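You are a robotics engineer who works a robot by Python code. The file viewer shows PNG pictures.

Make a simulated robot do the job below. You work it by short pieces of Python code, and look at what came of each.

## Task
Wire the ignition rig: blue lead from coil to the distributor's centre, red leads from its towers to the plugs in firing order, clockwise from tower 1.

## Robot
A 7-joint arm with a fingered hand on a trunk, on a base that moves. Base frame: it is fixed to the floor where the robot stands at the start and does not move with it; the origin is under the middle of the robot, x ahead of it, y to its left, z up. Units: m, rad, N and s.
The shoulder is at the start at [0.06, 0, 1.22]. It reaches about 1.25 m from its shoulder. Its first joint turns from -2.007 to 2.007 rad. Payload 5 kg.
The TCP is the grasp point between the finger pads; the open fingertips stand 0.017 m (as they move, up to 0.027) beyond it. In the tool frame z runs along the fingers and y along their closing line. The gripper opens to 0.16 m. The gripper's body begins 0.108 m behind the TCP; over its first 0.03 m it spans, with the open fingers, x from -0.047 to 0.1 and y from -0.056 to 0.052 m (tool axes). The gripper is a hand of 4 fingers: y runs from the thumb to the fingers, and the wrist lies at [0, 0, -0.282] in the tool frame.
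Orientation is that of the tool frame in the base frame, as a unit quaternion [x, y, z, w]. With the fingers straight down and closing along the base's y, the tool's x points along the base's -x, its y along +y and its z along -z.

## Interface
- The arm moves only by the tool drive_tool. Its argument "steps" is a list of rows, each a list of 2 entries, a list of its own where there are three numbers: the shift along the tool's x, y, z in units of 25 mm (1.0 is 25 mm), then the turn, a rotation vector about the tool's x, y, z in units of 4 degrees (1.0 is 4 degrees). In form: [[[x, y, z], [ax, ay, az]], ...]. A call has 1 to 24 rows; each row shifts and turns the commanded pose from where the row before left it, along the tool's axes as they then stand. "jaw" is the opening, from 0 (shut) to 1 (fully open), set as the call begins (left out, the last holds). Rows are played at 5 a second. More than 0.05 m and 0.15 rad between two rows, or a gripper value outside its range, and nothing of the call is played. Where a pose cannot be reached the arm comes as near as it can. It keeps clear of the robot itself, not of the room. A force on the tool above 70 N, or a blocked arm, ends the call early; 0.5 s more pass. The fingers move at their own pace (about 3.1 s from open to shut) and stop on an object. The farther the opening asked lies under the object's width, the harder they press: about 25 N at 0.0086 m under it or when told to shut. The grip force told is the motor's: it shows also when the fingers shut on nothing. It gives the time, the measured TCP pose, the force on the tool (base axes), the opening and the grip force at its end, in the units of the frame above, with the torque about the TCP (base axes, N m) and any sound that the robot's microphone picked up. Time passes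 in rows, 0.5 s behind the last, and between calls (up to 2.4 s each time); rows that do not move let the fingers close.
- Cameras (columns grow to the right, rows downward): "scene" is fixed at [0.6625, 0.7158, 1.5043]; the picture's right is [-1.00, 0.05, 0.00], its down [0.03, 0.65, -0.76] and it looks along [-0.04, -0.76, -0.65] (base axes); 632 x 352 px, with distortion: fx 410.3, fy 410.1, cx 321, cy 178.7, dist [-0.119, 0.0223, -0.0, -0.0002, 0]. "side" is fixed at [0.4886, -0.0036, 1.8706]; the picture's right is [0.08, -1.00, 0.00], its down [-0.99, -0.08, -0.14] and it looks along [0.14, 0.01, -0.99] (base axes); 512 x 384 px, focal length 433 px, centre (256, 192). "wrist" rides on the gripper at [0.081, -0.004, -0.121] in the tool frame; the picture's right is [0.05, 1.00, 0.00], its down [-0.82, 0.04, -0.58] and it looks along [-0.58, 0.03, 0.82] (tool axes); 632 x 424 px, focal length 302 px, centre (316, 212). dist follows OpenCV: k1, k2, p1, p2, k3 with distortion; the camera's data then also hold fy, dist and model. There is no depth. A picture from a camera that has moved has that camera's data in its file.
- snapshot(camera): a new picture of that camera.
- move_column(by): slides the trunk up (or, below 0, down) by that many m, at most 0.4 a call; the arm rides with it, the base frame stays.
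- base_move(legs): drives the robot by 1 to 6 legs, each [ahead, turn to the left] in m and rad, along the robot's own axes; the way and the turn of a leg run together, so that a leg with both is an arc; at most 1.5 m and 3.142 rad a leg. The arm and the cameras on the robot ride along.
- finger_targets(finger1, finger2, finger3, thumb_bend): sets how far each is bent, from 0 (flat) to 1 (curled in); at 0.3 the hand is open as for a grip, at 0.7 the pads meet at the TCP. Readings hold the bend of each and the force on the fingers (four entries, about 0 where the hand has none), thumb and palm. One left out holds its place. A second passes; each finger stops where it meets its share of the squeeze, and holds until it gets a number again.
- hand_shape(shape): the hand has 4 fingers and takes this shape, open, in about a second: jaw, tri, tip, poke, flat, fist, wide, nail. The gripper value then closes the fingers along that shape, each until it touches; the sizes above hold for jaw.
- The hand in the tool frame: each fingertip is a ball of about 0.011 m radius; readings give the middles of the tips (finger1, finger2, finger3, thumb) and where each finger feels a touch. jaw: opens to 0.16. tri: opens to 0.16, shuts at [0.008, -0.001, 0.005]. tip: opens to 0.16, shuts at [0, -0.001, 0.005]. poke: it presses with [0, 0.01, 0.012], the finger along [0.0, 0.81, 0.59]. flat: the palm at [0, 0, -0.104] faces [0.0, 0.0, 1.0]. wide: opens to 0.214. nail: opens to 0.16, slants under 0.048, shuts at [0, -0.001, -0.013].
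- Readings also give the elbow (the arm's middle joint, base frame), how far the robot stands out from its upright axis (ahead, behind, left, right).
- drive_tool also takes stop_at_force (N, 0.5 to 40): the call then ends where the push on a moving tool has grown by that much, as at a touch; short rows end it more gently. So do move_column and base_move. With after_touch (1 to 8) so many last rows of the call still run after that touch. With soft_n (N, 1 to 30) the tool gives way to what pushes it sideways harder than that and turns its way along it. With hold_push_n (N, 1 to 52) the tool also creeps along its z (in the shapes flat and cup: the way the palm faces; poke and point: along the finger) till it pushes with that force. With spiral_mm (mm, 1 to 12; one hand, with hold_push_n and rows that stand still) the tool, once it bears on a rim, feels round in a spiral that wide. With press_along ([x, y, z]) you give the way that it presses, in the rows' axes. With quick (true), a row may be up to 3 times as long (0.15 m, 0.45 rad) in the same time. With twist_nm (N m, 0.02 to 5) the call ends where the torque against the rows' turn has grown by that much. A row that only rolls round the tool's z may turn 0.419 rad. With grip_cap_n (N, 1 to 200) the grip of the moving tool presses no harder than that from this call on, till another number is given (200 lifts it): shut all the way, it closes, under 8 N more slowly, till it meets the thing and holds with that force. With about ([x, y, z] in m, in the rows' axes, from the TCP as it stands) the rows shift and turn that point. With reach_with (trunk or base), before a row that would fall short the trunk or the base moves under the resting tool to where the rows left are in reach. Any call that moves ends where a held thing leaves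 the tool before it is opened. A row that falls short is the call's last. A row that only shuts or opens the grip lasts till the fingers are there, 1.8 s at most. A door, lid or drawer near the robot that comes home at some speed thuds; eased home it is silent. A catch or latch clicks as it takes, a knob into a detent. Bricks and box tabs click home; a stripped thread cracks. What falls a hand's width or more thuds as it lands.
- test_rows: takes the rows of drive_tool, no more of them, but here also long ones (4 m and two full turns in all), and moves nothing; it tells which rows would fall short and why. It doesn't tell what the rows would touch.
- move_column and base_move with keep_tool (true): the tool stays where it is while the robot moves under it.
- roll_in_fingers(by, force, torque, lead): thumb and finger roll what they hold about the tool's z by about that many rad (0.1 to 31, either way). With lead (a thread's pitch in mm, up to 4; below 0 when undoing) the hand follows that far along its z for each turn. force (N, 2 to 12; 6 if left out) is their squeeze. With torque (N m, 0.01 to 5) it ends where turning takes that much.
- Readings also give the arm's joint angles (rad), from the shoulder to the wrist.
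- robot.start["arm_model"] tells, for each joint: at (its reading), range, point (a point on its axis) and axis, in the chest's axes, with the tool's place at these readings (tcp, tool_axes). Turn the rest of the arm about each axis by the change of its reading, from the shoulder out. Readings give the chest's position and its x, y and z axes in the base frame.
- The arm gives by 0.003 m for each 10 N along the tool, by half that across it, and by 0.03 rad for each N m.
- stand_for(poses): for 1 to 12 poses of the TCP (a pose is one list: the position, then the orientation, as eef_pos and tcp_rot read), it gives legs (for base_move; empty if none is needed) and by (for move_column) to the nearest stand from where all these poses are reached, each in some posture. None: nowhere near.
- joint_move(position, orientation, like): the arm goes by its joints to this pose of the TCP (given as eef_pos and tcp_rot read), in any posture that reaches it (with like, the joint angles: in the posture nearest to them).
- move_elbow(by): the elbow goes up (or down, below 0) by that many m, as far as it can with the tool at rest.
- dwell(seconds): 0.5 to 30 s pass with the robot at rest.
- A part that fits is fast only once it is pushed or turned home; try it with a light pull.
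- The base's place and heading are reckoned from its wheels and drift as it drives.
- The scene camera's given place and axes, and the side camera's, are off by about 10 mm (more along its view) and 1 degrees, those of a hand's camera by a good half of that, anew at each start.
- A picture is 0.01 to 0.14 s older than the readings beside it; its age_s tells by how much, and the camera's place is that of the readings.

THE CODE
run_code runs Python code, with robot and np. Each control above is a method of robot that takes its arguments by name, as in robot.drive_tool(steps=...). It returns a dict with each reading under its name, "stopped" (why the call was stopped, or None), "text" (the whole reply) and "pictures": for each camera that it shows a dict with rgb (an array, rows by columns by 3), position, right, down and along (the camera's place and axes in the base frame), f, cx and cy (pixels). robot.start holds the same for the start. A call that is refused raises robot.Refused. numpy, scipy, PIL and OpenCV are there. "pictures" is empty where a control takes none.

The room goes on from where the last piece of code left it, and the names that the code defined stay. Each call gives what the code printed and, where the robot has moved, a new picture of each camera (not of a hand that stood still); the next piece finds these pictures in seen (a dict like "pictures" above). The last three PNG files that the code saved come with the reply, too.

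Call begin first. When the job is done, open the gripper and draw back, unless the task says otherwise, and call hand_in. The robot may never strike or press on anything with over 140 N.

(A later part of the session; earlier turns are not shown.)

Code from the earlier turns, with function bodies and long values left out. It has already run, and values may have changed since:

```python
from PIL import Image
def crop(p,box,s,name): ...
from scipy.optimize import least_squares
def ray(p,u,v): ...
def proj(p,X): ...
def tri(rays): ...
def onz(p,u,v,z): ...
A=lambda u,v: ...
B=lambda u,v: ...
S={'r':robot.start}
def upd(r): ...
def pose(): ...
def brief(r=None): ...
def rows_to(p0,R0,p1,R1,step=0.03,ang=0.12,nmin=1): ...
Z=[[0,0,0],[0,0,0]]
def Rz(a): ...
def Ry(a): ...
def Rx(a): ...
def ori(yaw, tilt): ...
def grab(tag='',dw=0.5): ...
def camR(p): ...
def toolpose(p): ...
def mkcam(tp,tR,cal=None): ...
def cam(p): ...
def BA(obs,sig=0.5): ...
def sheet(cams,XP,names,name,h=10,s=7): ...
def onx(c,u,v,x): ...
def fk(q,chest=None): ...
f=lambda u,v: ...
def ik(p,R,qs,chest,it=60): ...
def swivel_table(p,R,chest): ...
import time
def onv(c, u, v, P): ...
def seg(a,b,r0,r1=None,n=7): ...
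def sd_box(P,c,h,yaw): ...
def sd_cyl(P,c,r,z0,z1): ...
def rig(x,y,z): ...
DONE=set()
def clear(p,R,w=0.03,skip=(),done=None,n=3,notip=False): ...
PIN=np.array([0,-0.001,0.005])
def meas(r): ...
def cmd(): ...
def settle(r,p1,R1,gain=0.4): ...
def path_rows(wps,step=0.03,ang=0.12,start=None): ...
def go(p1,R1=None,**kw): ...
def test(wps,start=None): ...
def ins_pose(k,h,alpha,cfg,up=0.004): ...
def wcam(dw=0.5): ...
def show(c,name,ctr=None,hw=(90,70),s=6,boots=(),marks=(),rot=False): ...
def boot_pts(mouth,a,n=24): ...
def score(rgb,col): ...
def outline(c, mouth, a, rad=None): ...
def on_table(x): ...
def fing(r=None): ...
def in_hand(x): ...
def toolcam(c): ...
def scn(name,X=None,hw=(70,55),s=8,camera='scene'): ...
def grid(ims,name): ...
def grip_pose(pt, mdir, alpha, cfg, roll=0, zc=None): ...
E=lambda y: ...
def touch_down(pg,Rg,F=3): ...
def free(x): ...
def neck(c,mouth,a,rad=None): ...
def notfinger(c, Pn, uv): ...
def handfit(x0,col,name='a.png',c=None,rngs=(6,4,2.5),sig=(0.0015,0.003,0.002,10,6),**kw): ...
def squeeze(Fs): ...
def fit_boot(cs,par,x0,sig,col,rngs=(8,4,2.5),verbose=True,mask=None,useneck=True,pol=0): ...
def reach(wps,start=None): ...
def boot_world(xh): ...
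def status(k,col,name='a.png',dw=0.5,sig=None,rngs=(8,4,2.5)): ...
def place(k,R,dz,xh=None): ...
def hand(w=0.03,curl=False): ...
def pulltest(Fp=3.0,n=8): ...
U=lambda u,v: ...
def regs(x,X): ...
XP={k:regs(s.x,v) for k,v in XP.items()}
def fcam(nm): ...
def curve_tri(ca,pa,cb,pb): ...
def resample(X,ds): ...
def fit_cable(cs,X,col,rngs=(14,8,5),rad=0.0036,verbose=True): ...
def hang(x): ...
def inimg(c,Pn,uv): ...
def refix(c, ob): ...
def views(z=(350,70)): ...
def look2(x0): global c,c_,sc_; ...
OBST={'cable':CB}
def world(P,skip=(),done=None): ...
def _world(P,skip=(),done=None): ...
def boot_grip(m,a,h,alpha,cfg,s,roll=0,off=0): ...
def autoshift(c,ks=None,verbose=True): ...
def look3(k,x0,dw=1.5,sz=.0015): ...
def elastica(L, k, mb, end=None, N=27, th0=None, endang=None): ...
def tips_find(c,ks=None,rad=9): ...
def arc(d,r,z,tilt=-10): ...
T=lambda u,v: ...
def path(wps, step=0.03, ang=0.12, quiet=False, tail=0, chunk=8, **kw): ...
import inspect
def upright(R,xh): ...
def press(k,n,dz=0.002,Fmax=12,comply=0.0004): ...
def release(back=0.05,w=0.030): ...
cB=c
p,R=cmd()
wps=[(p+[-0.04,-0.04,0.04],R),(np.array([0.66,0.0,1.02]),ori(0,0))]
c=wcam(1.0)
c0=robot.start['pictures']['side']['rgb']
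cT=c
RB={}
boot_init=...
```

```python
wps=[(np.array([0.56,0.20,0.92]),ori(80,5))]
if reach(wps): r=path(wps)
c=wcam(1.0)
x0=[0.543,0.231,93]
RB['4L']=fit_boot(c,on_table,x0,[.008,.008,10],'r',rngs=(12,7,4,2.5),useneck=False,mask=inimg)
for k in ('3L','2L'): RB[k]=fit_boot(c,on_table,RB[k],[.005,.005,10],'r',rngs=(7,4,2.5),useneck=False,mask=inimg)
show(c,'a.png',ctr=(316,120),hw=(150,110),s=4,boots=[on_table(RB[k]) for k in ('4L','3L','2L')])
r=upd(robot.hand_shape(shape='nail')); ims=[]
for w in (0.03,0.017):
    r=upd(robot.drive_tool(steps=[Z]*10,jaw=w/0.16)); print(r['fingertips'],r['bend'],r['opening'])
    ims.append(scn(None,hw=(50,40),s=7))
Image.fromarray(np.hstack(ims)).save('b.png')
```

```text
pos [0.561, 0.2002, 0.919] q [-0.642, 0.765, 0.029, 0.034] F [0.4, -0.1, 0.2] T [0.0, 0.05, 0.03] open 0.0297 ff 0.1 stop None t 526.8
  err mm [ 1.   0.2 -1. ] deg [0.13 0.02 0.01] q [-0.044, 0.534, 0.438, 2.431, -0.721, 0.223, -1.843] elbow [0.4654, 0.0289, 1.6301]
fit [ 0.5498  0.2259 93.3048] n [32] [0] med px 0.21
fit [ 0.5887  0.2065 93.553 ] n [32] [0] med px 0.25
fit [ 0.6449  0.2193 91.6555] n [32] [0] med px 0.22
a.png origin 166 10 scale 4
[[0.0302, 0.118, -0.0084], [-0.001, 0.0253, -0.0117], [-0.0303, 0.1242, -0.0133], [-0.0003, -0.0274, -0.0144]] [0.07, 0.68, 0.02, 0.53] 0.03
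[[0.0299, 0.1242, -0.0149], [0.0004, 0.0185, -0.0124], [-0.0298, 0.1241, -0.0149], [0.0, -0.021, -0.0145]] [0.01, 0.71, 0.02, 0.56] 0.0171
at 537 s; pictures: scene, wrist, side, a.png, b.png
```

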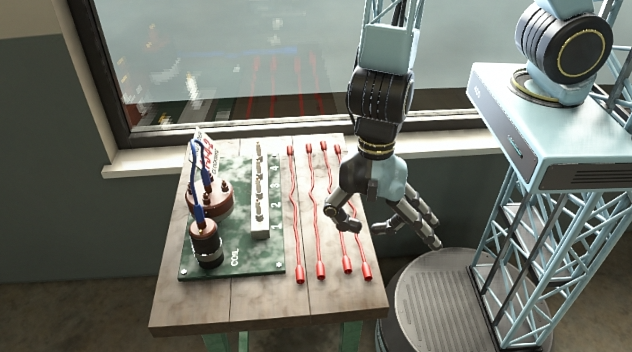

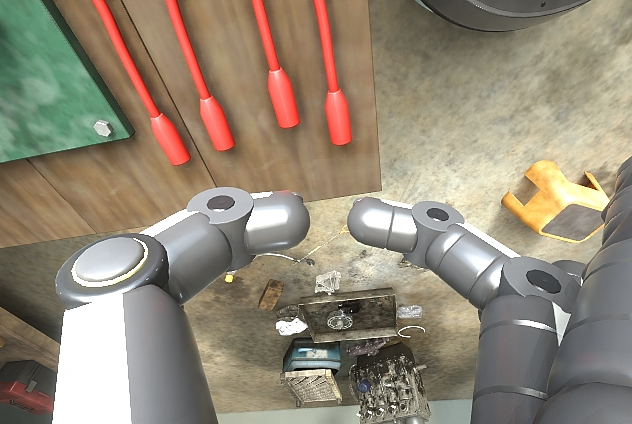

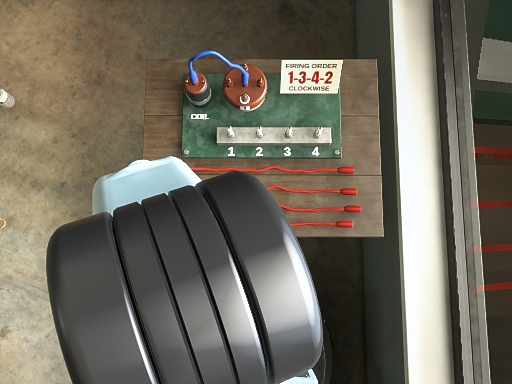

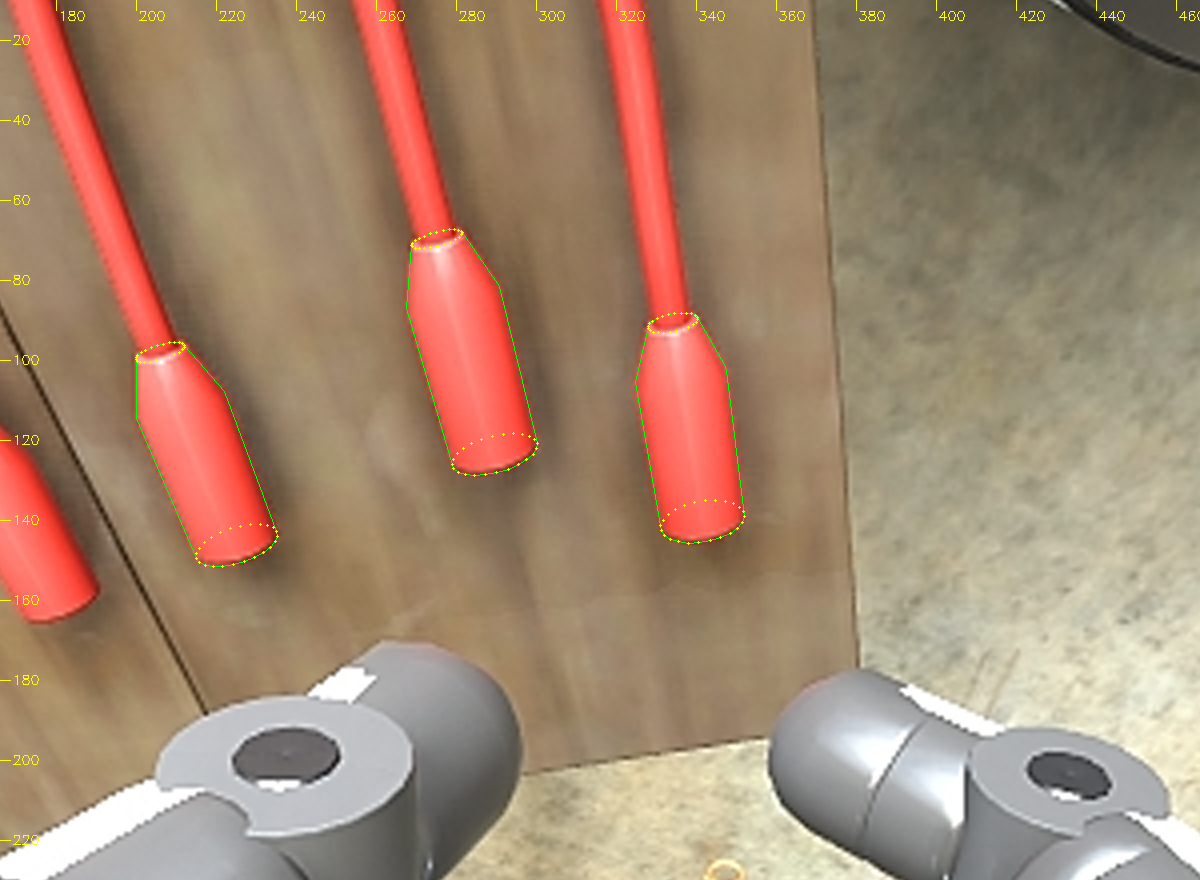

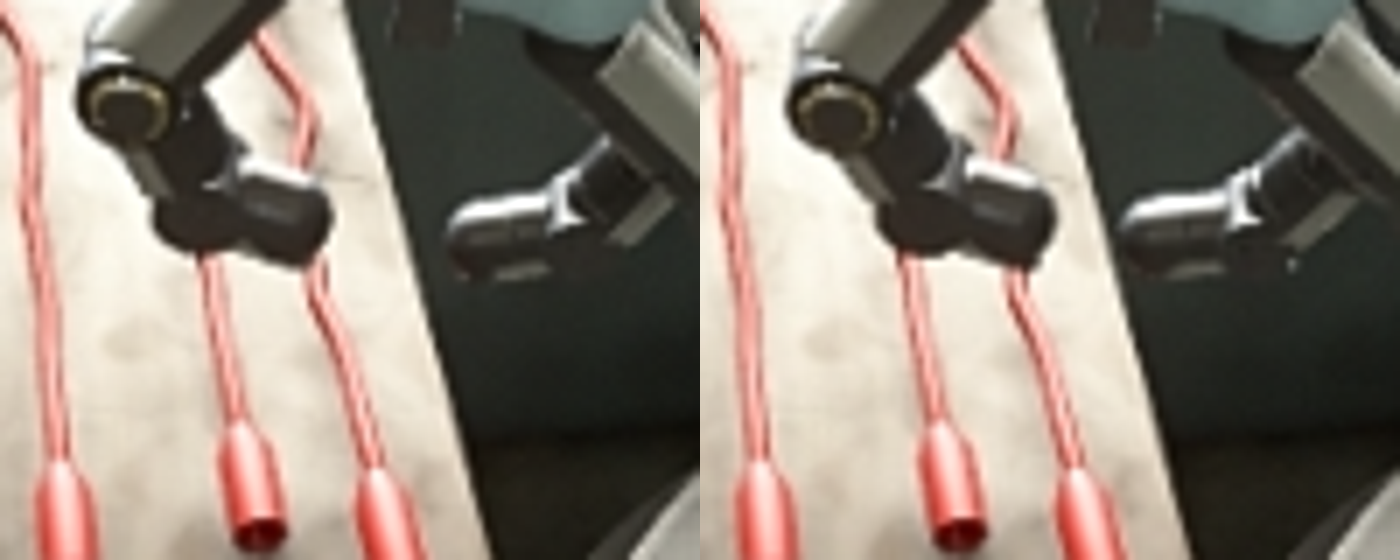

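```python
r=upd(robot.hand_shape(shape='tip')); r=upd(robot.drive_tool(steps=[Z]*10,jaw=0.03/0.16))
print(r['fingertips'])
Image.fromarray(c['rgb']).resize((1264,848),Image.BICUBIC).save('a.png')
for uv in ((381,191),(368.5,0),(377,130),(0,247),(290,203.5)): print(uv,onz(c,*uv,0.8))
for uv in ((59,118.5),(0,15),(116,223),(588,109),(631,28),(518,250)): print('T',uv,onz(cT,*uv,0.8))
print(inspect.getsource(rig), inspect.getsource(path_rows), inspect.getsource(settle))
print([rig(-0.121+sx*.23,-0.04+sy*.3,0.8) for sx in(-1,1) for sy in(-1,1)])
print(S['r']['text'])
```

```text
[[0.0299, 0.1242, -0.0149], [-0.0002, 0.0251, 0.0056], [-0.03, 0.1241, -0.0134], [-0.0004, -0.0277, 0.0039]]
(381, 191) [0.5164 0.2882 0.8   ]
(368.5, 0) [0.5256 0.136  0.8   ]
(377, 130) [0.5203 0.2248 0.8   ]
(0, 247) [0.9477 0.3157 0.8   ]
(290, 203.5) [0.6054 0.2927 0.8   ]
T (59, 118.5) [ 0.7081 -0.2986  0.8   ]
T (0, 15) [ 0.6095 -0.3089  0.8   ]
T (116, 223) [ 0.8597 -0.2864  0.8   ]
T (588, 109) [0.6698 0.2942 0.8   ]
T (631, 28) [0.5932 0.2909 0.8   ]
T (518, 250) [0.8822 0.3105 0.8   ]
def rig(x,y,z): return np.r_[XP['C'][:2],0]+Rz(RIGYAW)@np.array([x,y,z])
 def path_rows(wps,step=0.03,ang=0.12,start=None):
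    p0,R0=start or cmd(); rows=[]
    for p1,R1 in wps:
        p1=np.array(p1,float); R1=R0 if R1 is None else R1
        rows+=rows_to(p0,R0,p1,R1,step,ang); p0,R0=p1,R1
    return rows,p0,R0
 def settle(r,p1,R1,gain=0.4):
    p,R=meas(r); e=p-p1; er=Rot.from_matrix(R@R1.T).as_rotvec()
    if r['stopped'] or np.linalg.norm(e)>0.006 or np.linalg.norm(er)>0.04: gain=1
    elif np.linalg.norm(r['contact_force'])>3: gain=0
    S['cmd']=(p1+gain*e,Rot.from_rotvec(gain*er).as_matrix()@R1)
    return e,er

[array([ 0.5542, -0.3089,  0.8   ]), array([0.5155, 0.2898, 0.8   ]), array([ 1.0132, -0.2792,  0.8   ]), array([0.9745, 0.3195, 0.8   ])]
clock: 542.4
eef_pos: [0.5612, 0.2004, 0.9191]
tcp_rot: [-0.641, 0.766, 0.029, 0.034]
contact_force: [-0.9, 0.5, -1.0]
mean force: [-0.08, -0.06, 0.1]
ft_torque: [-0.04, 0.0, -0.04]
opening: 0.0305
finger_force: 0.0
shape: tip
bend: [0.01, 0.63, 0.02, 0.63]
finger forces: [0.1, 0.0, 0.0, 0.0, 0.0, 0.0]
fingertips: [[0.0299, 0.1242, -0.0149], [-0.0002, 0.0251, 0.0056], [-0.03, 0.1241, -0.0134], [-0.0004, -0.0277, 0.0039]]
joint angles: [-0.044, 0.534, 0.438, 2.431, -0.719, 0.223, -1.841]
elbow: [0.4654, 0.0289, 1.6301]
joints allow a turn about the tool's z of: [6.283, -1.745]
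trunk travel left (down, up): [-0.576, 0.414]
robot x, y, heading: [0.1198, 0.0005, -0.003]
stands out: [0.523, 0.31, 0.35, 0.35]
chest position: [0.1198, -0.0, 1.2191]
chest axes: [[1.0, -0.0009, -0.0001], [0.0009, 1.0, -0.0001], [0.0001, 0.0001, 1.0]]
at 542 s; pictures: scene, wrist, side, a.png
```

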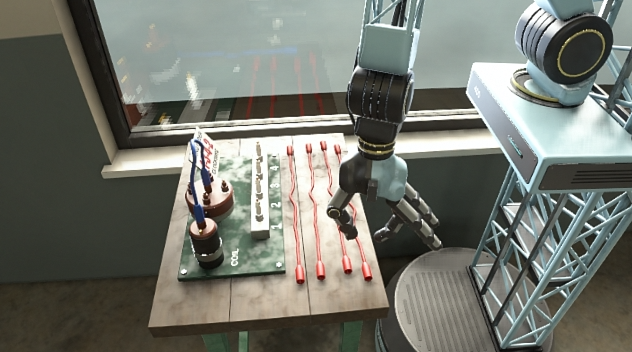

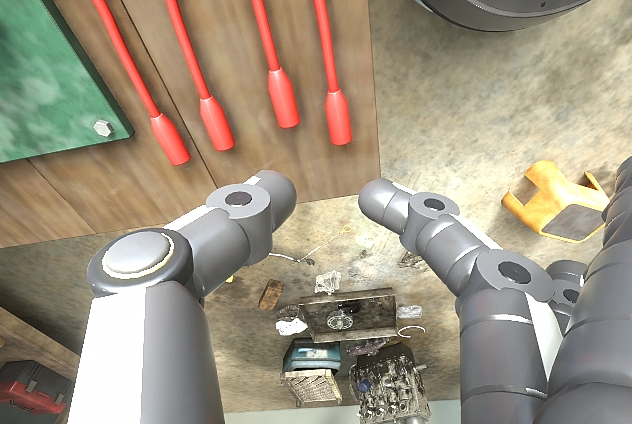

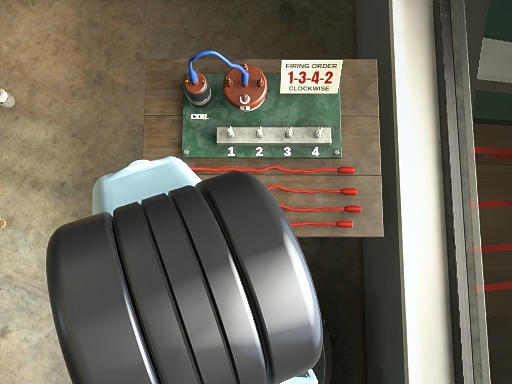

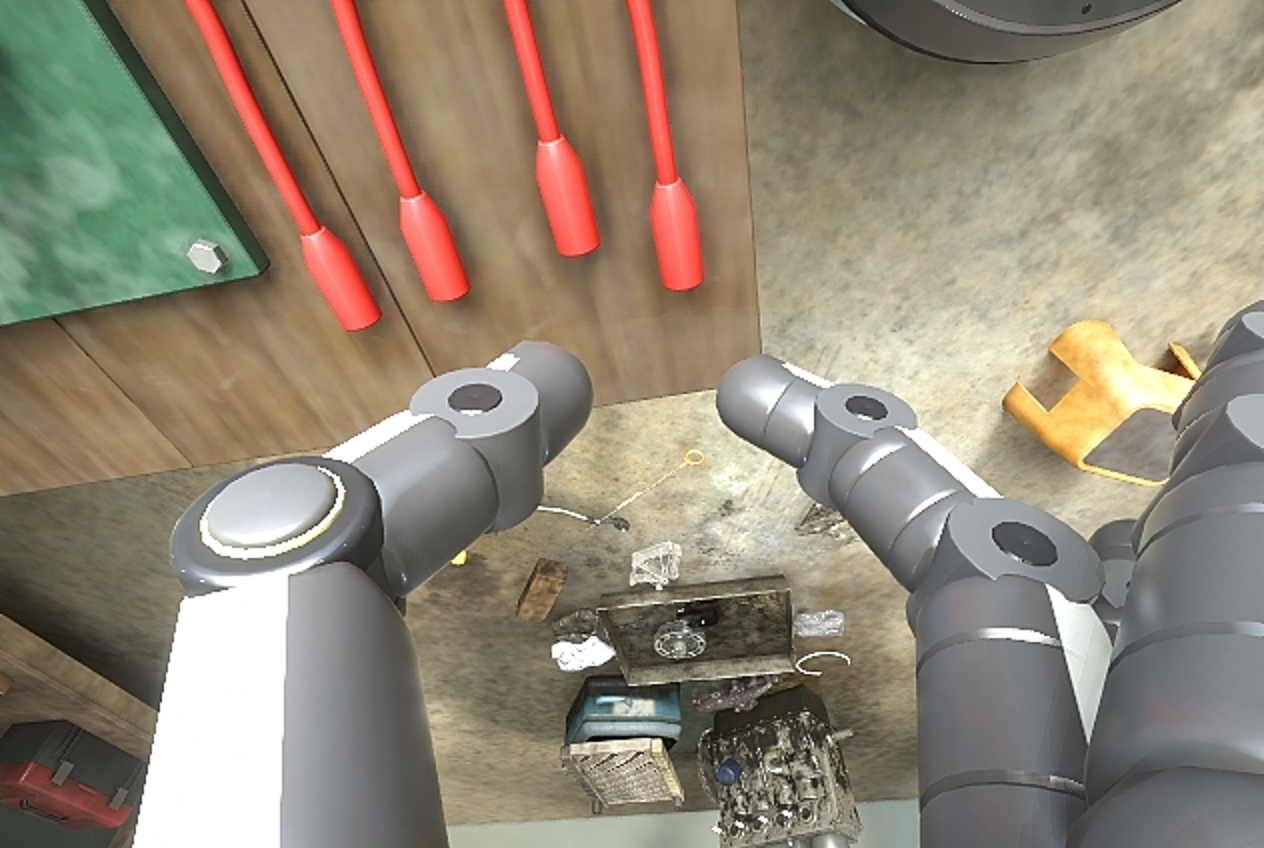

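```python
sd=fcam('side'); sc=fcam('scene')
pa=[(322,160),(333,175),(345,200),(357,228),(374,255),(392,278),(402,305),(408,335),(420,344)]
pa=[(328,165),(340,188),(352,218),(368,248),(388,268),(400,295),(406,325),(418,344),(431,328),(424,300),(410,275),(402,245)]
pb=[(247,76),(245,69),(238,66),(232,65),(226,59),(218,53),(210,51),(202,53),(193,60),(192,67),(193,73)]
X=curve_tri(cB,pa,sd,pb); print(X.round(4))
show(sd,'b.png',ctr=(220,70),hw=(50,40),s=10,marks=list(X[:,:3])); show(sc,'c.png',ctr=(205,175),hw=(50,50),s=8,marks=list(X[:,:3]))
```

```text
[[0.8826 0.0474 0.9632 0.0209]
 [0.9248 0.1755 0.9185 0.0551]
 [0.8752 0.0487 1.0007 0.0358]
 [0.8752 0.0652 1.016  0.0027]
 [0.8882 0.1499 1.0174 0.0102]
 [0.8663 0.0765 1.045  0.0268]
 [0.8789 0.1241 1.0629 0.0302]
 [0.8733 0.1205 1.0757 0.0366]
 [0.8496 0.0495 1.0635 0.0056]
 [0.867  0.1516 1.0479 0.0286]
 [0.8514 0.0444 1.0389 0.0586]
 [0.874  0.1613 0.9992 0.0065]]
b.png origin 170 30 scale 10
c.png origin 155 125 scale 8
at 542 s; pictures: b.png, c.png
```

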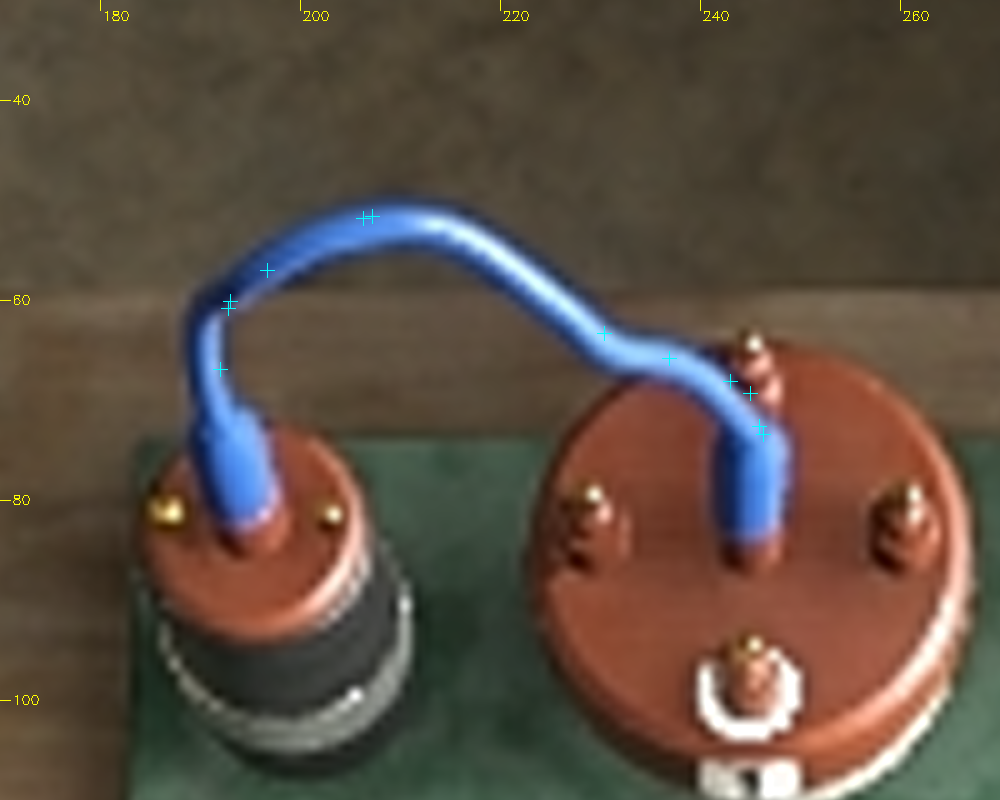

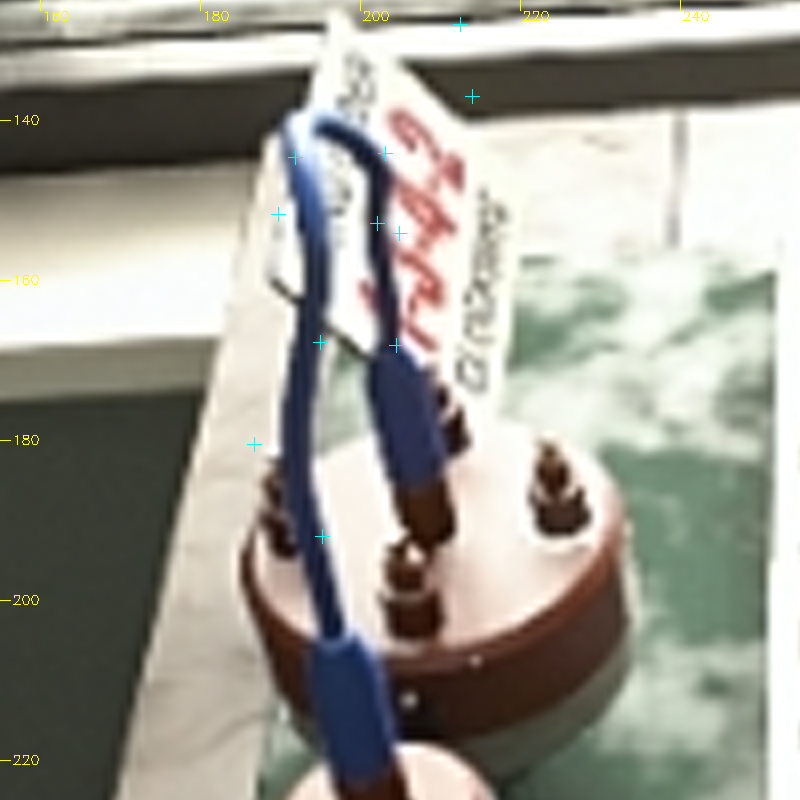

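```python
def pl_dist(q,pl):
    A_=pl[:-1];D=pl[1:]-A_; w=np.clip(((q[:,None]-A_)*D).sum(2)/((D*D).sum(1)+1e-12),0,1)
    return np.linalg.norm(q[:,None]-A_-w[...,None]*D,axis=2).min(1)
def fit_curve(X0,obs,fix=(True,True),L=None,ds=0.02):
    X0=resample(np.array(X0,float),ds); n=len(X0)
    def res(x):
        X=x.reshape(-1,3); l=np.linalg.norm(np.diff(X,axis=0),axis=1)
        r=[(l-(l.mean() if L is None else L/(n-1)))/0.002,np.diff(X,2,axis=0).ravel()/0.008,(X-X0).ravel()/0.1]
        if fix[0]: r.append((X[0]-X0[0])/0.001)
        if fix[1]: r.append((X[-1]-X0[-1])/0.001)
        for c_,pts_ in obs: r.append(pl_dist(np.array(pts_,float),proj(c_,X))/1.0*min(1,((X.mean(0)-c_['position'])@c_['along'])/c_['f']/0.002))
        return np.concatenate(r)
    s=least_squares(res,X0.ravel(),loss='soft_l1',x_scale=0.005); X=s.x.reshape(-1,3)
    print('len',np.linalg.norm(np.diff(X,axis=0),axis=1).sum().round(3),[pl_dist(np.array(p_,float),proj(c_,X)).max().round(1) for c_,p_ in obs])
    return X
ps=[(203.5,168),(202.7,158),(202.5,147),(199,142),(195,140),(191.7,142),(193.5,152),(194.5,160),(192.5,175),(192,185),(195,200)]
pb=[(245,72),(241,68),(237,65.7),(231,65),(225,60),(218,54.5),(211,52),(203,53.5),(195,58),(190.5,63),(191,69)]
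X0=[XP['C']+[0,0,.023],(.877,.06,1.0),(.875,.085,1.03),(.878,.12,1.065),(.875,.15,1.05),(.877,.165,1.01),XP['coil']+[0,0,.023]]
XB=fit_curve(X0,[(cB,pa),(sd,pb),(sc,ps)],ds=0.015); print(XB.round(3))
OBST.clear(); OBST['blue']=resample(XB,0.004)
show(sc,'c.png',ctr=(205,175),hw=(50,50),s=8,marks=list(XB))
def ins_R(h,al,cfg): return ori(h+180,-(90-al)) if cfg==2 else ori(h,90-al)
def ins_p(k,R,s,dz=-0.017): return XP[k]+[0,0,dz+s]-R@PIN
alld={'coil','C','T1','TL','TR','TF'}
for k,hs in (('T1',(-30,-15,0,15,30)),('TL',(-40,-50,-60,-75,-90)),('TR',(45,60,75,90)),('TF',(-15,0,10,20))):
    for al in (40,50,60):
        for h in hs:
            R=ins_R(h,al,1); p=ins_p(k,R,0.015)
            print(k,al,h,clear(p,R,0.024,skip=(k,),done=alld,n=3))
```

```text
len 0.277 [np.float64(2.7), np.float64(0.5), np.float64(0.8)]
[[0.883 0.053 0.961]
 [0.88  0.051 0.978]
 [0.879 0.056 0.995]
 [0.877 0.063 1.011]
 [0.871 0.071 1.024]
 [0.867 0.079 1.039]
 [0.868 0.087 1.055]
 [0.872 0.096 1.069]
 [0.874 0.111 1.076]
 [0.87  0.128 1.075]
 [0.866 0.142 1.067]
 [0.866 0.152 1.052]
 [0.872 0.158 1.037]
 [0.876 0.162 1.021]
 [0.876 0.164 1.003]
 [0.876 0.166 0.986]
 [0.876 0.166 0.969]]
c.png origin 155 125 scale 8
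T1 40 -30 [(-24.2, 'f1', 'coilb'), (-17.4, 'f1', 'coil'), (3.5, 'ftip', 'TL')]
T1 40 -15 [(-16.4, 'f3', 'coil'), (-14.5, 'f1', 'coilb'), (-14.4, 'f3', 'blue')]
T1 40 0 [(-1.6, 'f3', 'coil'), (6.8, 'f3', 'blue'), (11.5, 'f1', 'coilb')]
T1 40 15 [(12.4, 'ttip', 'TR'), (13.5, 'ttip', 'cap'), (14.5, 'ftip', 'cap')]
T1 40 30 [(8.8, 'ttip', 'TR'), (10.5, 'ttip', 'C'), (12.5, 'thumb', 'TR')]
T1 50 -30 [(-22.2, 'f1', 'coilb'), (-19.0, 'f1', 'coil'), (2.1, 'ftip', 'TL')]
T1 50 -15 [(-12.0, 'f1', 'coilb'), (-9.5, 'f3', 'coil'), (-8.0, 'f3', 'blue')]
T1 50 0 [(-6.0, 'f3', 'coil'), (3.9, 'f3', 'blue'), (12.7, 'ttip', 'cap')]
T1 50 15 [(12.7, 'ttip', 'cap'), (12.9, 'ttip', 'TR'), (13.6, 'ftip', 'cap')]
T1 50 30 [(8.3, 'ttip', 'TR'), (10.2, 'thumb', 'TR'), (11.2, 'ttip', 'C')]
T1 60 -30 [(-20.5, 'f1', 'coilb'), (-18.7, 'f1', 'coil'), (0.2, 'finger', 'TL')]
T1 60 -15 [(-10.4, 'f1', 'coilb'), (-4.1, 'f3', 'coil'), (-2.5, 'f3', 'blue')]
T1 60 0 [(-10.0, 'f3', 'coil'), (2.4, 'f3', 'blue'), (9.5, 'f3', 'coilb')]
T1 60 15 [(9.8, 'f3', 'coilb'), (12.3, 'ttip', 'cap'), (13.1, 'ftip', 'cap')]
T1 60 30 [(7.1, 'ttip', 'TR'), (7.6, 'thumb', 'TR'), (12.3, 'ttip', 'C')]
TL 40 -40 [(-12.2, 'finger', 'coil'), (-10.8, 'f3', 'blue'), (-10.7, 'finger', 'blue')]
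TL 40 -50 [(-15.0, 'finger', 'coil'), (-14.3, 'finger', 'blue'), (-11.9, 'f3', 'blue')]
TL 40 -60 [(-10.6, 'f3', 'blue'), (-9.5, 'finger', 'blue'), (-8.2, 'finger', 'coil')]
TL 40 -75 [(-6.5, 'palm', 'blue'), (4.6, 'finger', 'blue'), (7.5, 'f3', 'blue')]
TL 40 -90 [(-6.6, 'palm', 'blue'), (10.2, 'thumb', 'blue'), (13.5, 'ttip', 'cap')]
TL 50 -40 [(-12.3, 'palm', 'blue'), (-8.4, 'finger', 'coil'), (-7.0, 'finger', 'blue')]
TL 50 -50 [(-11.0, 'finger', 'blue'), (-10.8, 'palm', 'blue'), (-3.4, 'finger', 'coil')]
TL 50 -60 [(-13.9, 'finger', 'blue'), (-11.1, 'palm', 'blue'), (0.4, 'f1', 'coil')]
TL 50 -75 [(-14.1, 'palm', 'blue'), (5.2, 'wrist', 'blue'), (5.3, 'finger', 'blue')]
TL 50 -90 [(-8.2, 'palm', 'blue'), (6.9, 'wrist', 'blue'), (9.0, 'thumb', 'blue')]
TL 60 -40 [(-9.5, 'palm', 'blue'), (-5.7, 'f1', 'coil'), (-4.4, 'thumb', 'T1')]
TL 60 -50 [(-13.3, 'palm', 'blue'), (-6.7, 'finger', 'blue'), (-6.3, 'f1', 'blue')]
TL 60 -60 [(-9.8, 'palm', 'blue'), (-6.1, 'f1', 'blue'), (-4.8, 'wrist', 'blue')]
TL 60 -75 [(-9.8, 'palm', 'blue'), (-9.6, 'wrist', 'blue'), (4.8, 'f1', 'blue')]
TL 60 -90 [(-8.2, 'palm', 'blue'), (-5.1, 'wrist', 'blue'), (11.6, 'thumb', 'blue')]
TR 40 45 [(-6.8, 'finger', 'T1'), (-6.8, 'ftip', 'T1'), (1.0, 'ftip', 'C')]
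TR 40 60 [(3.5, 'ftip', 'T1'), (4.2, 'finger', 'T1'), (7.7, 'ftip', 'C')]
TR 40 75 [(-2.1, 'f1', 'P2'), (11.5, 'ftip', 'T1'), (13.3, 'thumb', 'sign')]
TR 40 90 [(0.0, 'f1', 'P2'), (13.5, 'ttip', 'cap'), (14.5, 'ftip', 'T1')]
TR 50 45 [(-8.1, 'finger', 'T1'), (-8.1, 'ftip', 'T1'), (1.9, 'ftip', 'C')]
TR 50 60 [(2.1, 'ftip', 'T1'), (2.3, 'finger', 'T1'), (8.6, 'ftip', 'C')]
TR 50 75 [(-1.2, 'f1', 'P2'), (11.0, 'ftip', 'T1'), (12.7, 'ttip', 'cap')]
TR 50 90 [(4.5, 'f1', 'P2'), (12.7, 'ttip', 'cap'), (13.6, 'ftip', 'cap')]
TR 60 45 [(-9.4, 'finger', 'T1'), (-9.4, 'ftip', 'T1'), (3.1, 'ftip', 'C')]
TR 60 60 [(0.2, 'finger', 'T1'), (0.2, 'ftip', 'T1'), (9.8, 'ftip', 'C')]
TR 60 75 [(1.5, 'f1', 'P2'), (10.1, 'ftip', 'T1'), (11.3, 'finger', 'T1')]
TR 60 90 [(9.1, 'f1', 'P2'), (12.3, 'ttip', 'cap'), (13.1, 'ftip', 'cap')]
TF 40 -15 [(-16.5, 'thumb', 'TR'), (-9.5, 'f1', 'coil'), (-9.3, 'ttip', 'TR')]
TF 40 0 [(-23.0, 'f1', 'coilb'), (-17.1, 'f1', 'coil'), (-10.5, 'thumb', 'TR')]
TF 40 10 [(-25.4, 'f1', 'coilb'), (-12.8, 'f1', 'coil'), (-7.5, 'finger', 'TL')]
TF 40 20 [(-15.5, 'f3', 'coil'), (-15.4, 'f1', 'coilb'), (-13.9, 'f3', 'blue')]
TF 50 -15 [(-18.6, 'thumb', 'TR'), (-10.4, 'palm', 'blue'), (-7.7, 'ttip', 'TR')]
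TF 50 0 [(-21.6, 'f1', 'coilb'), (-17.5, 'f1', 'coil'), (-9.8, 'palm', 'blue')]
TF 50 10 [(-22.2, 'f1', 'coilb'), (-10.8, 'f1', 'coil'), (-9.2, 'palm', 'blue')]
TF 50 20 [(-12.9, 'f1', 'coilb'), (-11.4, 'finger', 'TL'), (-11.1, 'f3', 'blue')]
TF 60 -15 [(-15.7, 'thumb', 'TR'), (-12.6, 'palm', 'blue'), (-5.6, 'ttip', 'TR')]
TF 60 0 [(-19.0, 'f1', 'coilb'), (-18.5, 'f1', 'coil'), (-7.8, 'palm', 'blue')]
TF 60 10 [(-19.9, 'f1', 'coilb'), (-9.6, 'f1', 'coil'), (-8.9, 'palm', 'blue')]
TF 60 20 [(-11.2, 'f1', 'coilb'), (-10.9, 'palm', 'blue'), (-8.6, 'finger', 'TL')]
at 542 s; pictures: c.png
```

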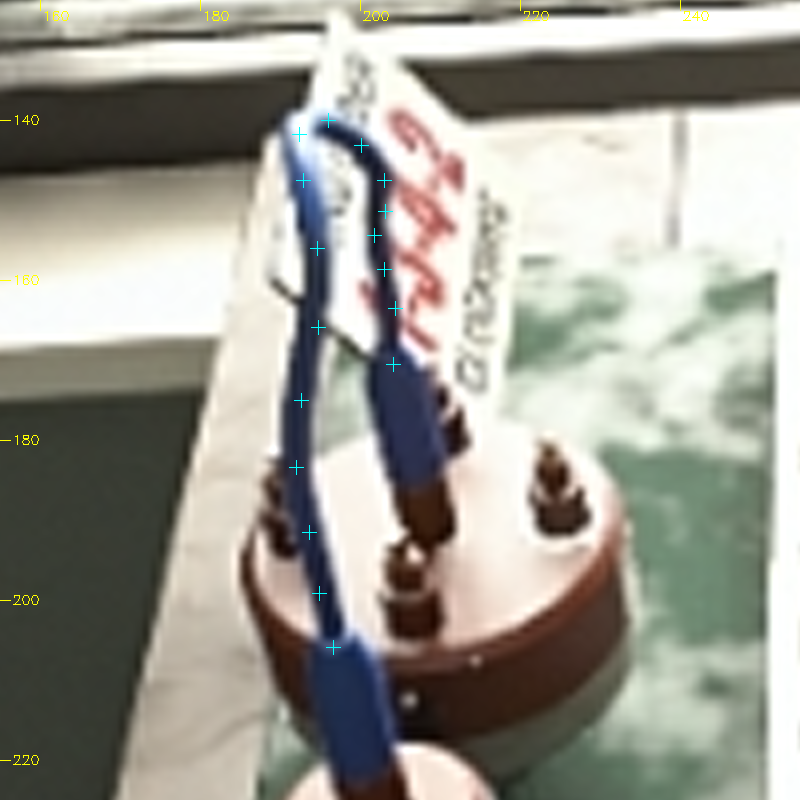

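```python
def gripR(h,al,cfg,side=0):
    S0=S['cfg']; S['cfg']=cfg
    R=upright(ins_R(h,al,cfg),[0,0,0.02,al,side]); S['cfg']=S0; return R
HS={}
def handpts(w):
    if w not in HS:
        H=hand(w); HS[w]=(np.concatenate(list(H.values())),np.concatenate([[k]*len(v) for k,v in H.items()]))
    return HS[w]
def clr2(p,R,w,skip=(),done=None):
    s,nm=handpts(w); Pw=p+s[:,:3]@R.T; W=world(Pw,skip,done); hard=(99,'',''); soft=(99,'','')
    for k,d in W.items():
        d=(d-s[:,3])*1000; j=d.argmin(); t=(round(float(d[j]),1),str(nm[j]),k)
        if k in OBST: soft=min(soft,t)
        else: hard=min(hard,t)
    return hard,soft
t0=time.time()
RES={}
for k,hs,dn in (('TL',range(-180,40,10),{'coil','C'}),('TF',range(-180,180,10),{'coil','C'})):
    out=[]
    for cfg in (1,2):
        for al in (20,30,40,50,60,75):
            for h in hs:
                for side in (-12,0,12):
                    R=gripR(h,al,cfg,side); p=ins_p(k,R,0.015)
                    hd_,sf=clr2(p,R,0.024,(k,),dn)
                    out.append((min(hd_[0],sf[0]+5),cfg,al,h,side,hd_,sf))
    RES[k]=sorted(out,reverse=True)
    for cfg in (1,2):
        for al in (20,30,40,50,60,75):
            o=[q for q in RES[k] if q[1]==cfg and q[2]==al and q[0]>1.5]
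            hs_={}
            for q in o: hs_.setdefault(q[3],(round(q[0]),q[4]))
            print(k,'cfg',cfg,'al',al,sorted(hs_.items()))
print(time.time()-t0)
```

```text
TL cfg 1 al 20 [(-100, (3, -12)), (-90, (11, 0)), (-80, (6, -12))]
TL cfg 1 al 30 [(-100, (4, -12)), (-90, (4, -12)), (-80, (6, 12))]
TL cfg 1 al 40 []
TL cfg 1 al 50 []
TL cfg 1 al 60 [(-120, (3, 12))]
TL cfg 1 al 75 []
TL cfg 2 al 20 [(-90, (10, -12)), (-80, (8, -12))]
TL cfg 2 al 30 [(-100, (5, 0)), (-90, (3, -12)), (-80, (6, -12))]
TL cfg 2 al 40 []
TL cfg 2 al 50 []
TL cfg 2 al 60 []
TL cfg 2 al 75 []
TF cfg 1 al 20 [(-170, (8, 0)), (-160, (15, 0)), (-150, (10, 0)), (-140, (5, 0))]
TF cfg 1 al 30 [(-180, (6, 12)), (-170, (10, 0)), (-160, (14, 0)), (-150, (10, 0)), (-140, (5, 0)), (40, (2, -12)), (140, (3, -12)), (150, (4, -12))]
TF cfg 1 al 40 [(-180, (10, 12)), (-170, (12, 0)), (-160, (12, 0)), (-150, (10, 0)), (-140, (6, 12)), (40, (2, -12)), (140, (3, -12)), (150, (8, -12)), (160, (4, -12))]
TF cfg 1 al 50 [(-180, (9, 12)), (-170, (13, 0)), (-160, (9, 0)), (-150, (10, 0)), (-140, (7, 12)), (-130, (2, 12)), (140, (4, -12)), (150, (8, -12)), (160, (8, -12))]
TF cfg 1 al 60 [(-180, (8, 12)), (-170, (12, 0)), (-160, (7, -12)), (-150, (7, -12)), (-140, (8, 12)), (-130, (3, 0)), (140, (5, -12)), (150, (7, -12)), (160, (7, -12))]
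TF cfg 1 al 75 [(-180, (4, -12)), (-170, (13, 0)), (-160, (8, -12)), (-150, (3, -12)), (-140, (8, 12)), (-130, (4, 12)), (20, (3, -12)), (130, (3, -12)), (140, (7, -12)), (150, (8, -12)), (160, (8, -12)), (170, (2, -12))]
TF cfg 2 al 20 [(-180, (13, 0)), (140, (2, 12)), (150, (6, 12)), (160, (11, 12)), (170, (16, 0))]
TF cfg 2 al 30 [(-180, (11, 0)), (140, (2, 12)), (150, (7, 0)), (160, (12, 0)), (170, (15, 0))]
TF cfg 2 al 40 [(-180, (9, -12)), (0, (6, 0)), (140, (2, 12)), (150, (7, 12)), (160, (12, 0)), (170, (14, 0))]
TF cfg 2 al 50 [(-180, (8, -12)), (140, (3, 12)), (150, (8, 12)), (160, (12, 0)), (170, (13, 0))]
TF cfg 2 al 60 [(-180, (5, -12)), (140, (4, 12)), (150, (9, 0)), (160, (12, 0)), (170, (10, 0))]
TF cfg 2 al 75 [(-160, (6, -12)), (140, (5, 12)), (150, (3, -12)), (160, (8, -12)), (170, (8, -12))]
8.940011024475098
at 542 s; pictures: none, as the robot has not moved
```

```python
out=[]
for cfg in (1,2):
    for al in (10,20,30,40,50,60,70):
        for h in list(range(-150,-114,5))+list(range(-60,-19,5)):
            for side in (-20,-10,0,10,20):
                R=gripR(h,al,cfg,side); p=ins_p('TL',R,0.016)
                hd_,sf=clr2(p,R,0.02,('TL',),{'coil','C'})
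                if hd_[0]>1.5: out.append((sf[0],cfg,al,h,side,hd_,sf))
for cfg in (1,2):
    for al in (10,20,30,40,50,60,70):
        for rg in (0,1):
            o=sorted([q for q in out if q[1]==cfg and q[2]==al and (q[3]>-90)==rg],reverse=True)[:2]
            for q in o: print(q[1:])
```

```text
(1, 50, -125, 20, (2.2, 'ftip', 'TF'), (3.5, 'thumb', 'blue'))
(1, 50, -120, 20, (5.9, 'ftip', 'TF'), (2.1, 'thumb', 'blue'))
(1, 50, -60, 20, (3.1, 'f1', 'coilb'), (-9.1, 'palm', 'blue'))
(1, 50, -60, 10, (5.6, 'f1', 'coil'), (-9.2, 'palm', 'blue'))
(1, 60, -120, 20, (3.5, 'ftip', 'TF'), (10.4, 'thumb', 'blue'))
(1, 60, -115, 20, (7.0, 'ftip', 'cap'), (9.2, 'thumb', 'blue'))
(1, 60, -60, 10, (4.4, 'f1', 'coil'), (-8.0, 'palm', 'blue'))
(1, 60, -60, 20, (7.0, 'ftip', 'cap'), (-12.9, 'palm', 'blue'))
(1, 70, -115, 20, (4.7, 'ftip', 'TF'), (-1.1, 'palm', 'blue'))
(1, 70, -115, 0, (9.5, 'ftip', 'TF'), (-9.6, 'palm', 'blue'))
(1, 70, -60, -10, (9.6, 'ttip', 'cap'), (-10.6, 'palm', 'blue'))
(1, 70, -50, 20, (2.9, 'f1', 'coilb'), (-12.0, 'palm', 'blue'))
(2, 50, -115, 10, (4.8, 'finger', 'coil'), (-12.3, 'palm', 'blue'))
(2, 50, -115, 20, (2.2, 'f3', 'coilb'), (-13.7, 'palm', 'blue'))
(2, 50, -50, 20, (1.8, 'f3', 'P1'), (2.9, 'thumb', 'blue'))
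(2, 50, -60, -20, (6.3, 'thumb', 'coil'), (-10.5, 'palm', 'blue'))
(2, 60, -120, 20, (3.2, 'f3', 'coilb'), (-10.7, 'palm', 'blue'))
(2, 60, -115, 10, (3.8, 'f3', 'coil'), (-12.3, 'palm', 'blue'))
(2, 60, -50, 20, (1.6, 'ftip', 'T1'), (2.2, 'palm', 'blue'))
(2, 60, -60, -10, (9.6, 'ttip', 'cap'), (-9.0, 'palm', 'blue'))
(2, 70, -115, -20, (6.3, 'ttip', 'TF'), (-5.8, 'f3', 'blue'))
(2, 70, -120, -20, (3.2, 'ttip', 'TF'), (-7.8, 'f3', 'blue'))
(2, 70, -30, 0, (2.2, 'ftip', 'C'), (-9.3, 'palm', 'blue'))
(2, 70, -40, 0, (3.8, 'ftip', 'T1'), (-10.6, 'palm', 'blue'))
at 542 s; pictures: none, as the robot has not moved
```

```python
def boot_obst(x):
    m,a=on_table(x); P=[m-a*s+d for s in np.arange(0.003,0.033,0.005) for d in (np.array([0,0,.005]),np.cross(a,[0,0,1])*.005,-np.cross(a,[0,0,1])*.005)]
    return np.array(P+[m-a*s-[0,0,.004] for s in np.arange(0.04,0.15,0.005)])
RB['4R']=np.array([0.578,-0.228,-87.])
def set_table_obst(skip=()):
    for k in list(OBST):
        if k.startswith('b_'): del OBST[k]
    for k,x in RB.items():
        if k not in skip: OBST['b_'+k]=boot_obst(x)
set_table_obst(('1R',))
m,a=on_table(RB['1R']); pg,Rg=grip_pose(m-a*0.02,RB['1R'][2],10,2)
print(pg,clear(pg,Rg,0.028,notip=True,n=5))
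wps=[(np.array([0.60,0.1,0.98]),ori(20,5)),(np.array([0.68,-0.15,0.98]),ori(-70,10)),(pg+[0,0,0.09],Rg),(pg+[0,0,0.04],Rg)]
if reach(wps+[(pg,Rg),(pg+[0.01,-0.17,-0.02],Rg)]): r=path(wps)
c=wcam(0.8)
RB['1R']=fit_boot(c,on_table,RB['1R'],[.005,.005,10],'r',rngs=(10,6,4,2.5),useneck=False,mask=inimg)
show(c,'a.png',ctr=(326,150),hw=(150,110),s=4,boots=[on_table(RB[k]) for k in ('1R','2R','3R')])
```

```text
[ 0.7143 -0.2068  0.8193] [(-12.3, 'f1', 'board'), (-2.3, 'f1', 'table'), (-1.5, 'f1', 'block'), (1.5, 'ftip', 'board'), (7.0, 'ttip', 'b_2R')]
pos [0.7133, -0.2085, 0.8601] q [0.689, 0.719, -0.059, 0.063] F [-0.5, 1.0, -0.1] T [0.03, 0.04, 0.0] open 0.0305 ff 0.1 stop None t 550.5
  err mm [-1.  -1.7  0.8] deg [ 0.1  -0.11 -0.07] q [0.054, 0.761, -0.283, 2.082, 0.113, 0.267, -0.408] elbow [0.554, -0.0317, 1.5543]
fit [  0.716   -0.2265 -86.4595] n [30] [0] med px 0.51
a.png origin 176 40 scale 4
at 551 s; pictures: scene, wrist, side, a.png
```

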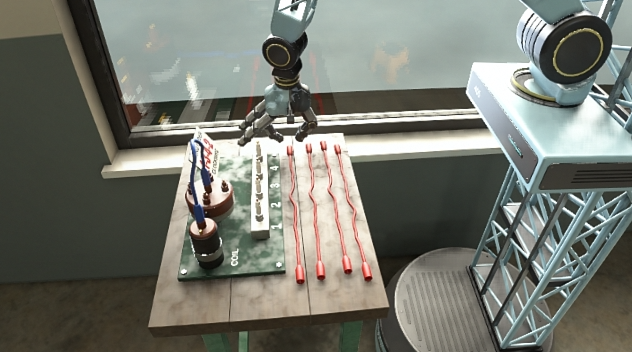

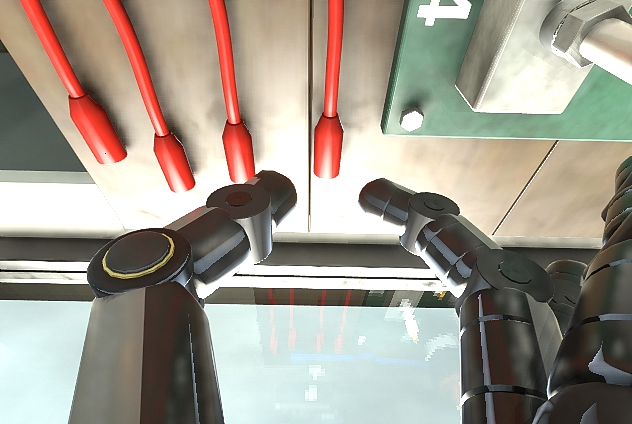

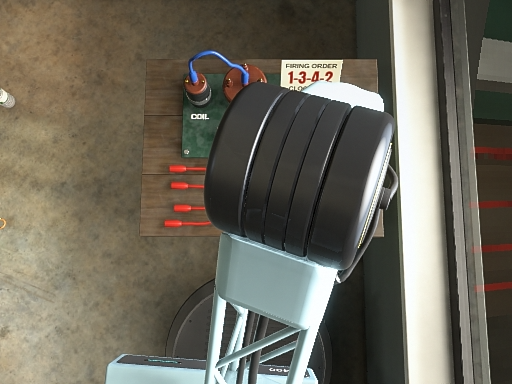

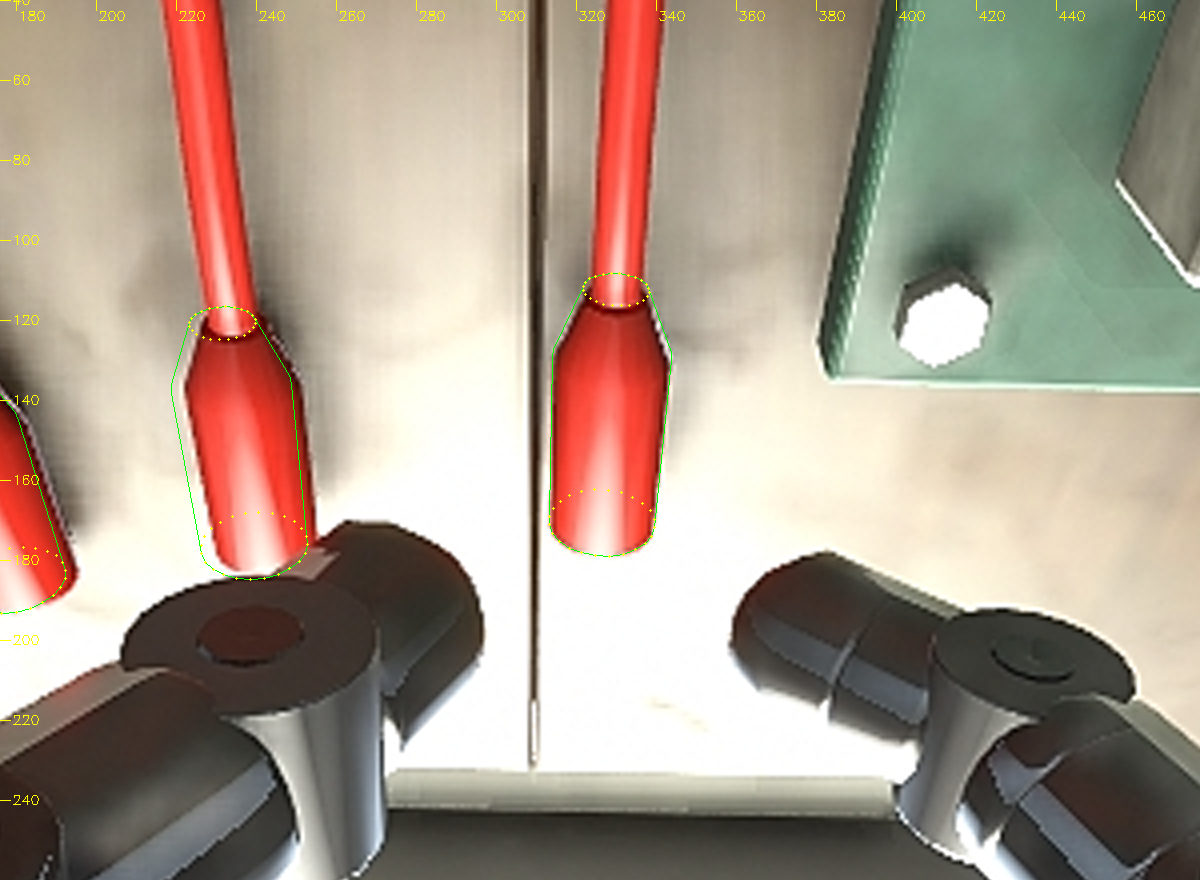

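```python
def hand(w=0.03,curl=1.0):
    d=(w-0.018)/2; H={}
    f=[(0,w/2+.0105,.006),(0,.038+d*.95,-.011),(0,.055+d*.55,-.048),(0,.035,-.10)]
    t=[(0,-w/2-.0125,.004),(0,-.034-d*.95,-.015),(0,-.057-d*.55,-.048),(0,-.035,-.105)]
    H['ftip']=np.r_[seg(f[0],f[1],.0105,.011),[(x,w/2+.012,.017,.002) for x in(-.005,.005)]]
    H['ttip']=np.r_[seg(t[0],t[1],.0125,.013),[(x,-w/2-.014,.0173,.002) for x in(-.006,.006)]]
    H['finger']=np.r_[seg(f[1],f[2],.011,.013),seg(f[2],f[3],.013)]
    H['thumb']=np.r_[seg(t[1],t[2],.013,.017),seg(t[2],t[3],.017)]
    cu=S.get('curl',curl)
    for k,x in(('f1',.03),('f3',-.03)):
        e=np.array((x,.125,-.015)); tp=e+cu*(np.array((x,.094,.005))-e); mj=np.array((x,.079,-.060))+cu*np.array((0,-.006,.004))
        H[k]=np.r_[seg((x,.035,-.10),e,.012,.0115,14),seg((x,.035,-.10),mj,.013),seg(mj,tp,.012,.0115),seg(tp,e,.0115)]
    H['palm']=np.array([(x,y,z,.012) for x in(-.038,-.019,0,.019,.038) for y in(-.044,-.022,0,.02,.04) for z in(-.116,-.135,-.155)])
    H['cam']=np.array([(x,y,z,.012) for x in(.06,.088) for y in(-.008,.002) for z in(-.12,-.14)])
    H['wrist']=np.r_[seg((0,0,-.17),(0,0,-.22),.04),[(0,0,-.282,.075)]]
    return H
S['curl']=0.4
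m,a=on_table(RB['1R'])
for al in (5,0,-6,-10):
    pg,Rg=grip_pose(m-a*0.016,RB['1R'][2],al,2); print(al,pg,clear(pg,Rg,0.026,notip=True,n=4))
pg,Rg=grip_pose(m-a*0.016,RB['1R'][2],-5,2)
upd(robot.drive_tool(steps=[Z]*3,jaw=0.026/0.16))
go(pg+[0,0,0.02],Rg,quiet=True)
z0=touch_down(pg,Rg); print(z0,pg[2])
r=upd(robot.drive_tool(steps=[Z]*8,jaw=0,grip_cap_n=3)); fing(); print(r['fingertips'])
c=wcam(0.5); show(c,'a.png',ctr=(326,170),hw=(150,110),s=4)
```

```text
5 [ 0.716  -0.2101  0.8189] [(1.7, 'f1', 'board'), (2.6, 'f1', 'block'), (3.3, 'ftip', 'board'), (9.0, 'ttip', 'b_2R')]
0 [ 0.716  -0.2105  0.8183] [(3.2, 'ftip', 'board'), (3.8, 'f1', 'board'), (5.2, 'f1', 'block'), (8.7, 'ttip', 'b_2R')]
-6 [ 0.716 -0.211  0.819] [(3.7, 'ftip', 'board'), (7.6, 'f1', 'board'), (9.1, 'f1', 'block'), (9.1, 'ttip', 'b_2R')]
-10 [ 0.7161 -0.2114  0.8193] [(3.7, 'ftip', 'board'), (9.3, 'ttip', 'b_2R'), (9.5, 'f3', 'table'), (9.9, 'f1', 'board')]
  >> ["stopped in row 7: the force on the tool changed by as much as was asked; the commanded pose now lies on the row's line, as far along as the tool got"]
pos [0.7152, -0.2108, 0.8189] q [0.684, 0.728, 0.03, -0.03] F [-0.5, 0.6, 1.4] T [-0.01, 0.02, 0.01] open 0.0254 ff 0.0 stop stopped in row 7: the force on the tool changed by as much as was asked; the commanded pose now lies on the row's line, as far along as the tool got t 556.6
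  err mm [-0.8  0.1  5. ] deg [-0.13 -0.16  0.02] q [0.419, 0.836, 0.009, 1.984, 0.197, 0.367, -0.661] elbow [0.5438, -0.1633, 1.5225]
  tips [-0.0005, 0.0228, 0.0064] [0.0002, -0.0253, 0.0039] ff [0.0, 0.0, 0.0, 0.1, 1.1, 0.0] touch [None, None, None, [-0.008, -0.0279, 0.0194]] mF None open 0.0254 grip 0.0
0.8189 0.8188889413180529
  tips [0.0002, 0.0164, 0.0062] [-0.0003, -0.0179, 0.0041] ff [0.0, 3.6, 0.1, 0.0, 3.7, 0.0] touch [None, [-0.0002, 0.008, 0.0076], None, [-0.0015, -0.0091, 0.0093]] mF [-0.47, -0.04, 1.37] open 0.0118 grip 2.9
[[0.0298, 0.1112, -0.0046], [0.0002, 0.0164, 0.0062], [-0.0298, 0.1102, -0.0038], [-0.0003, -0.0179, 0.0041]]
a.png origin 176 60 scale 4
at 560 s; pictures: scene, wrist, side, a.png
```

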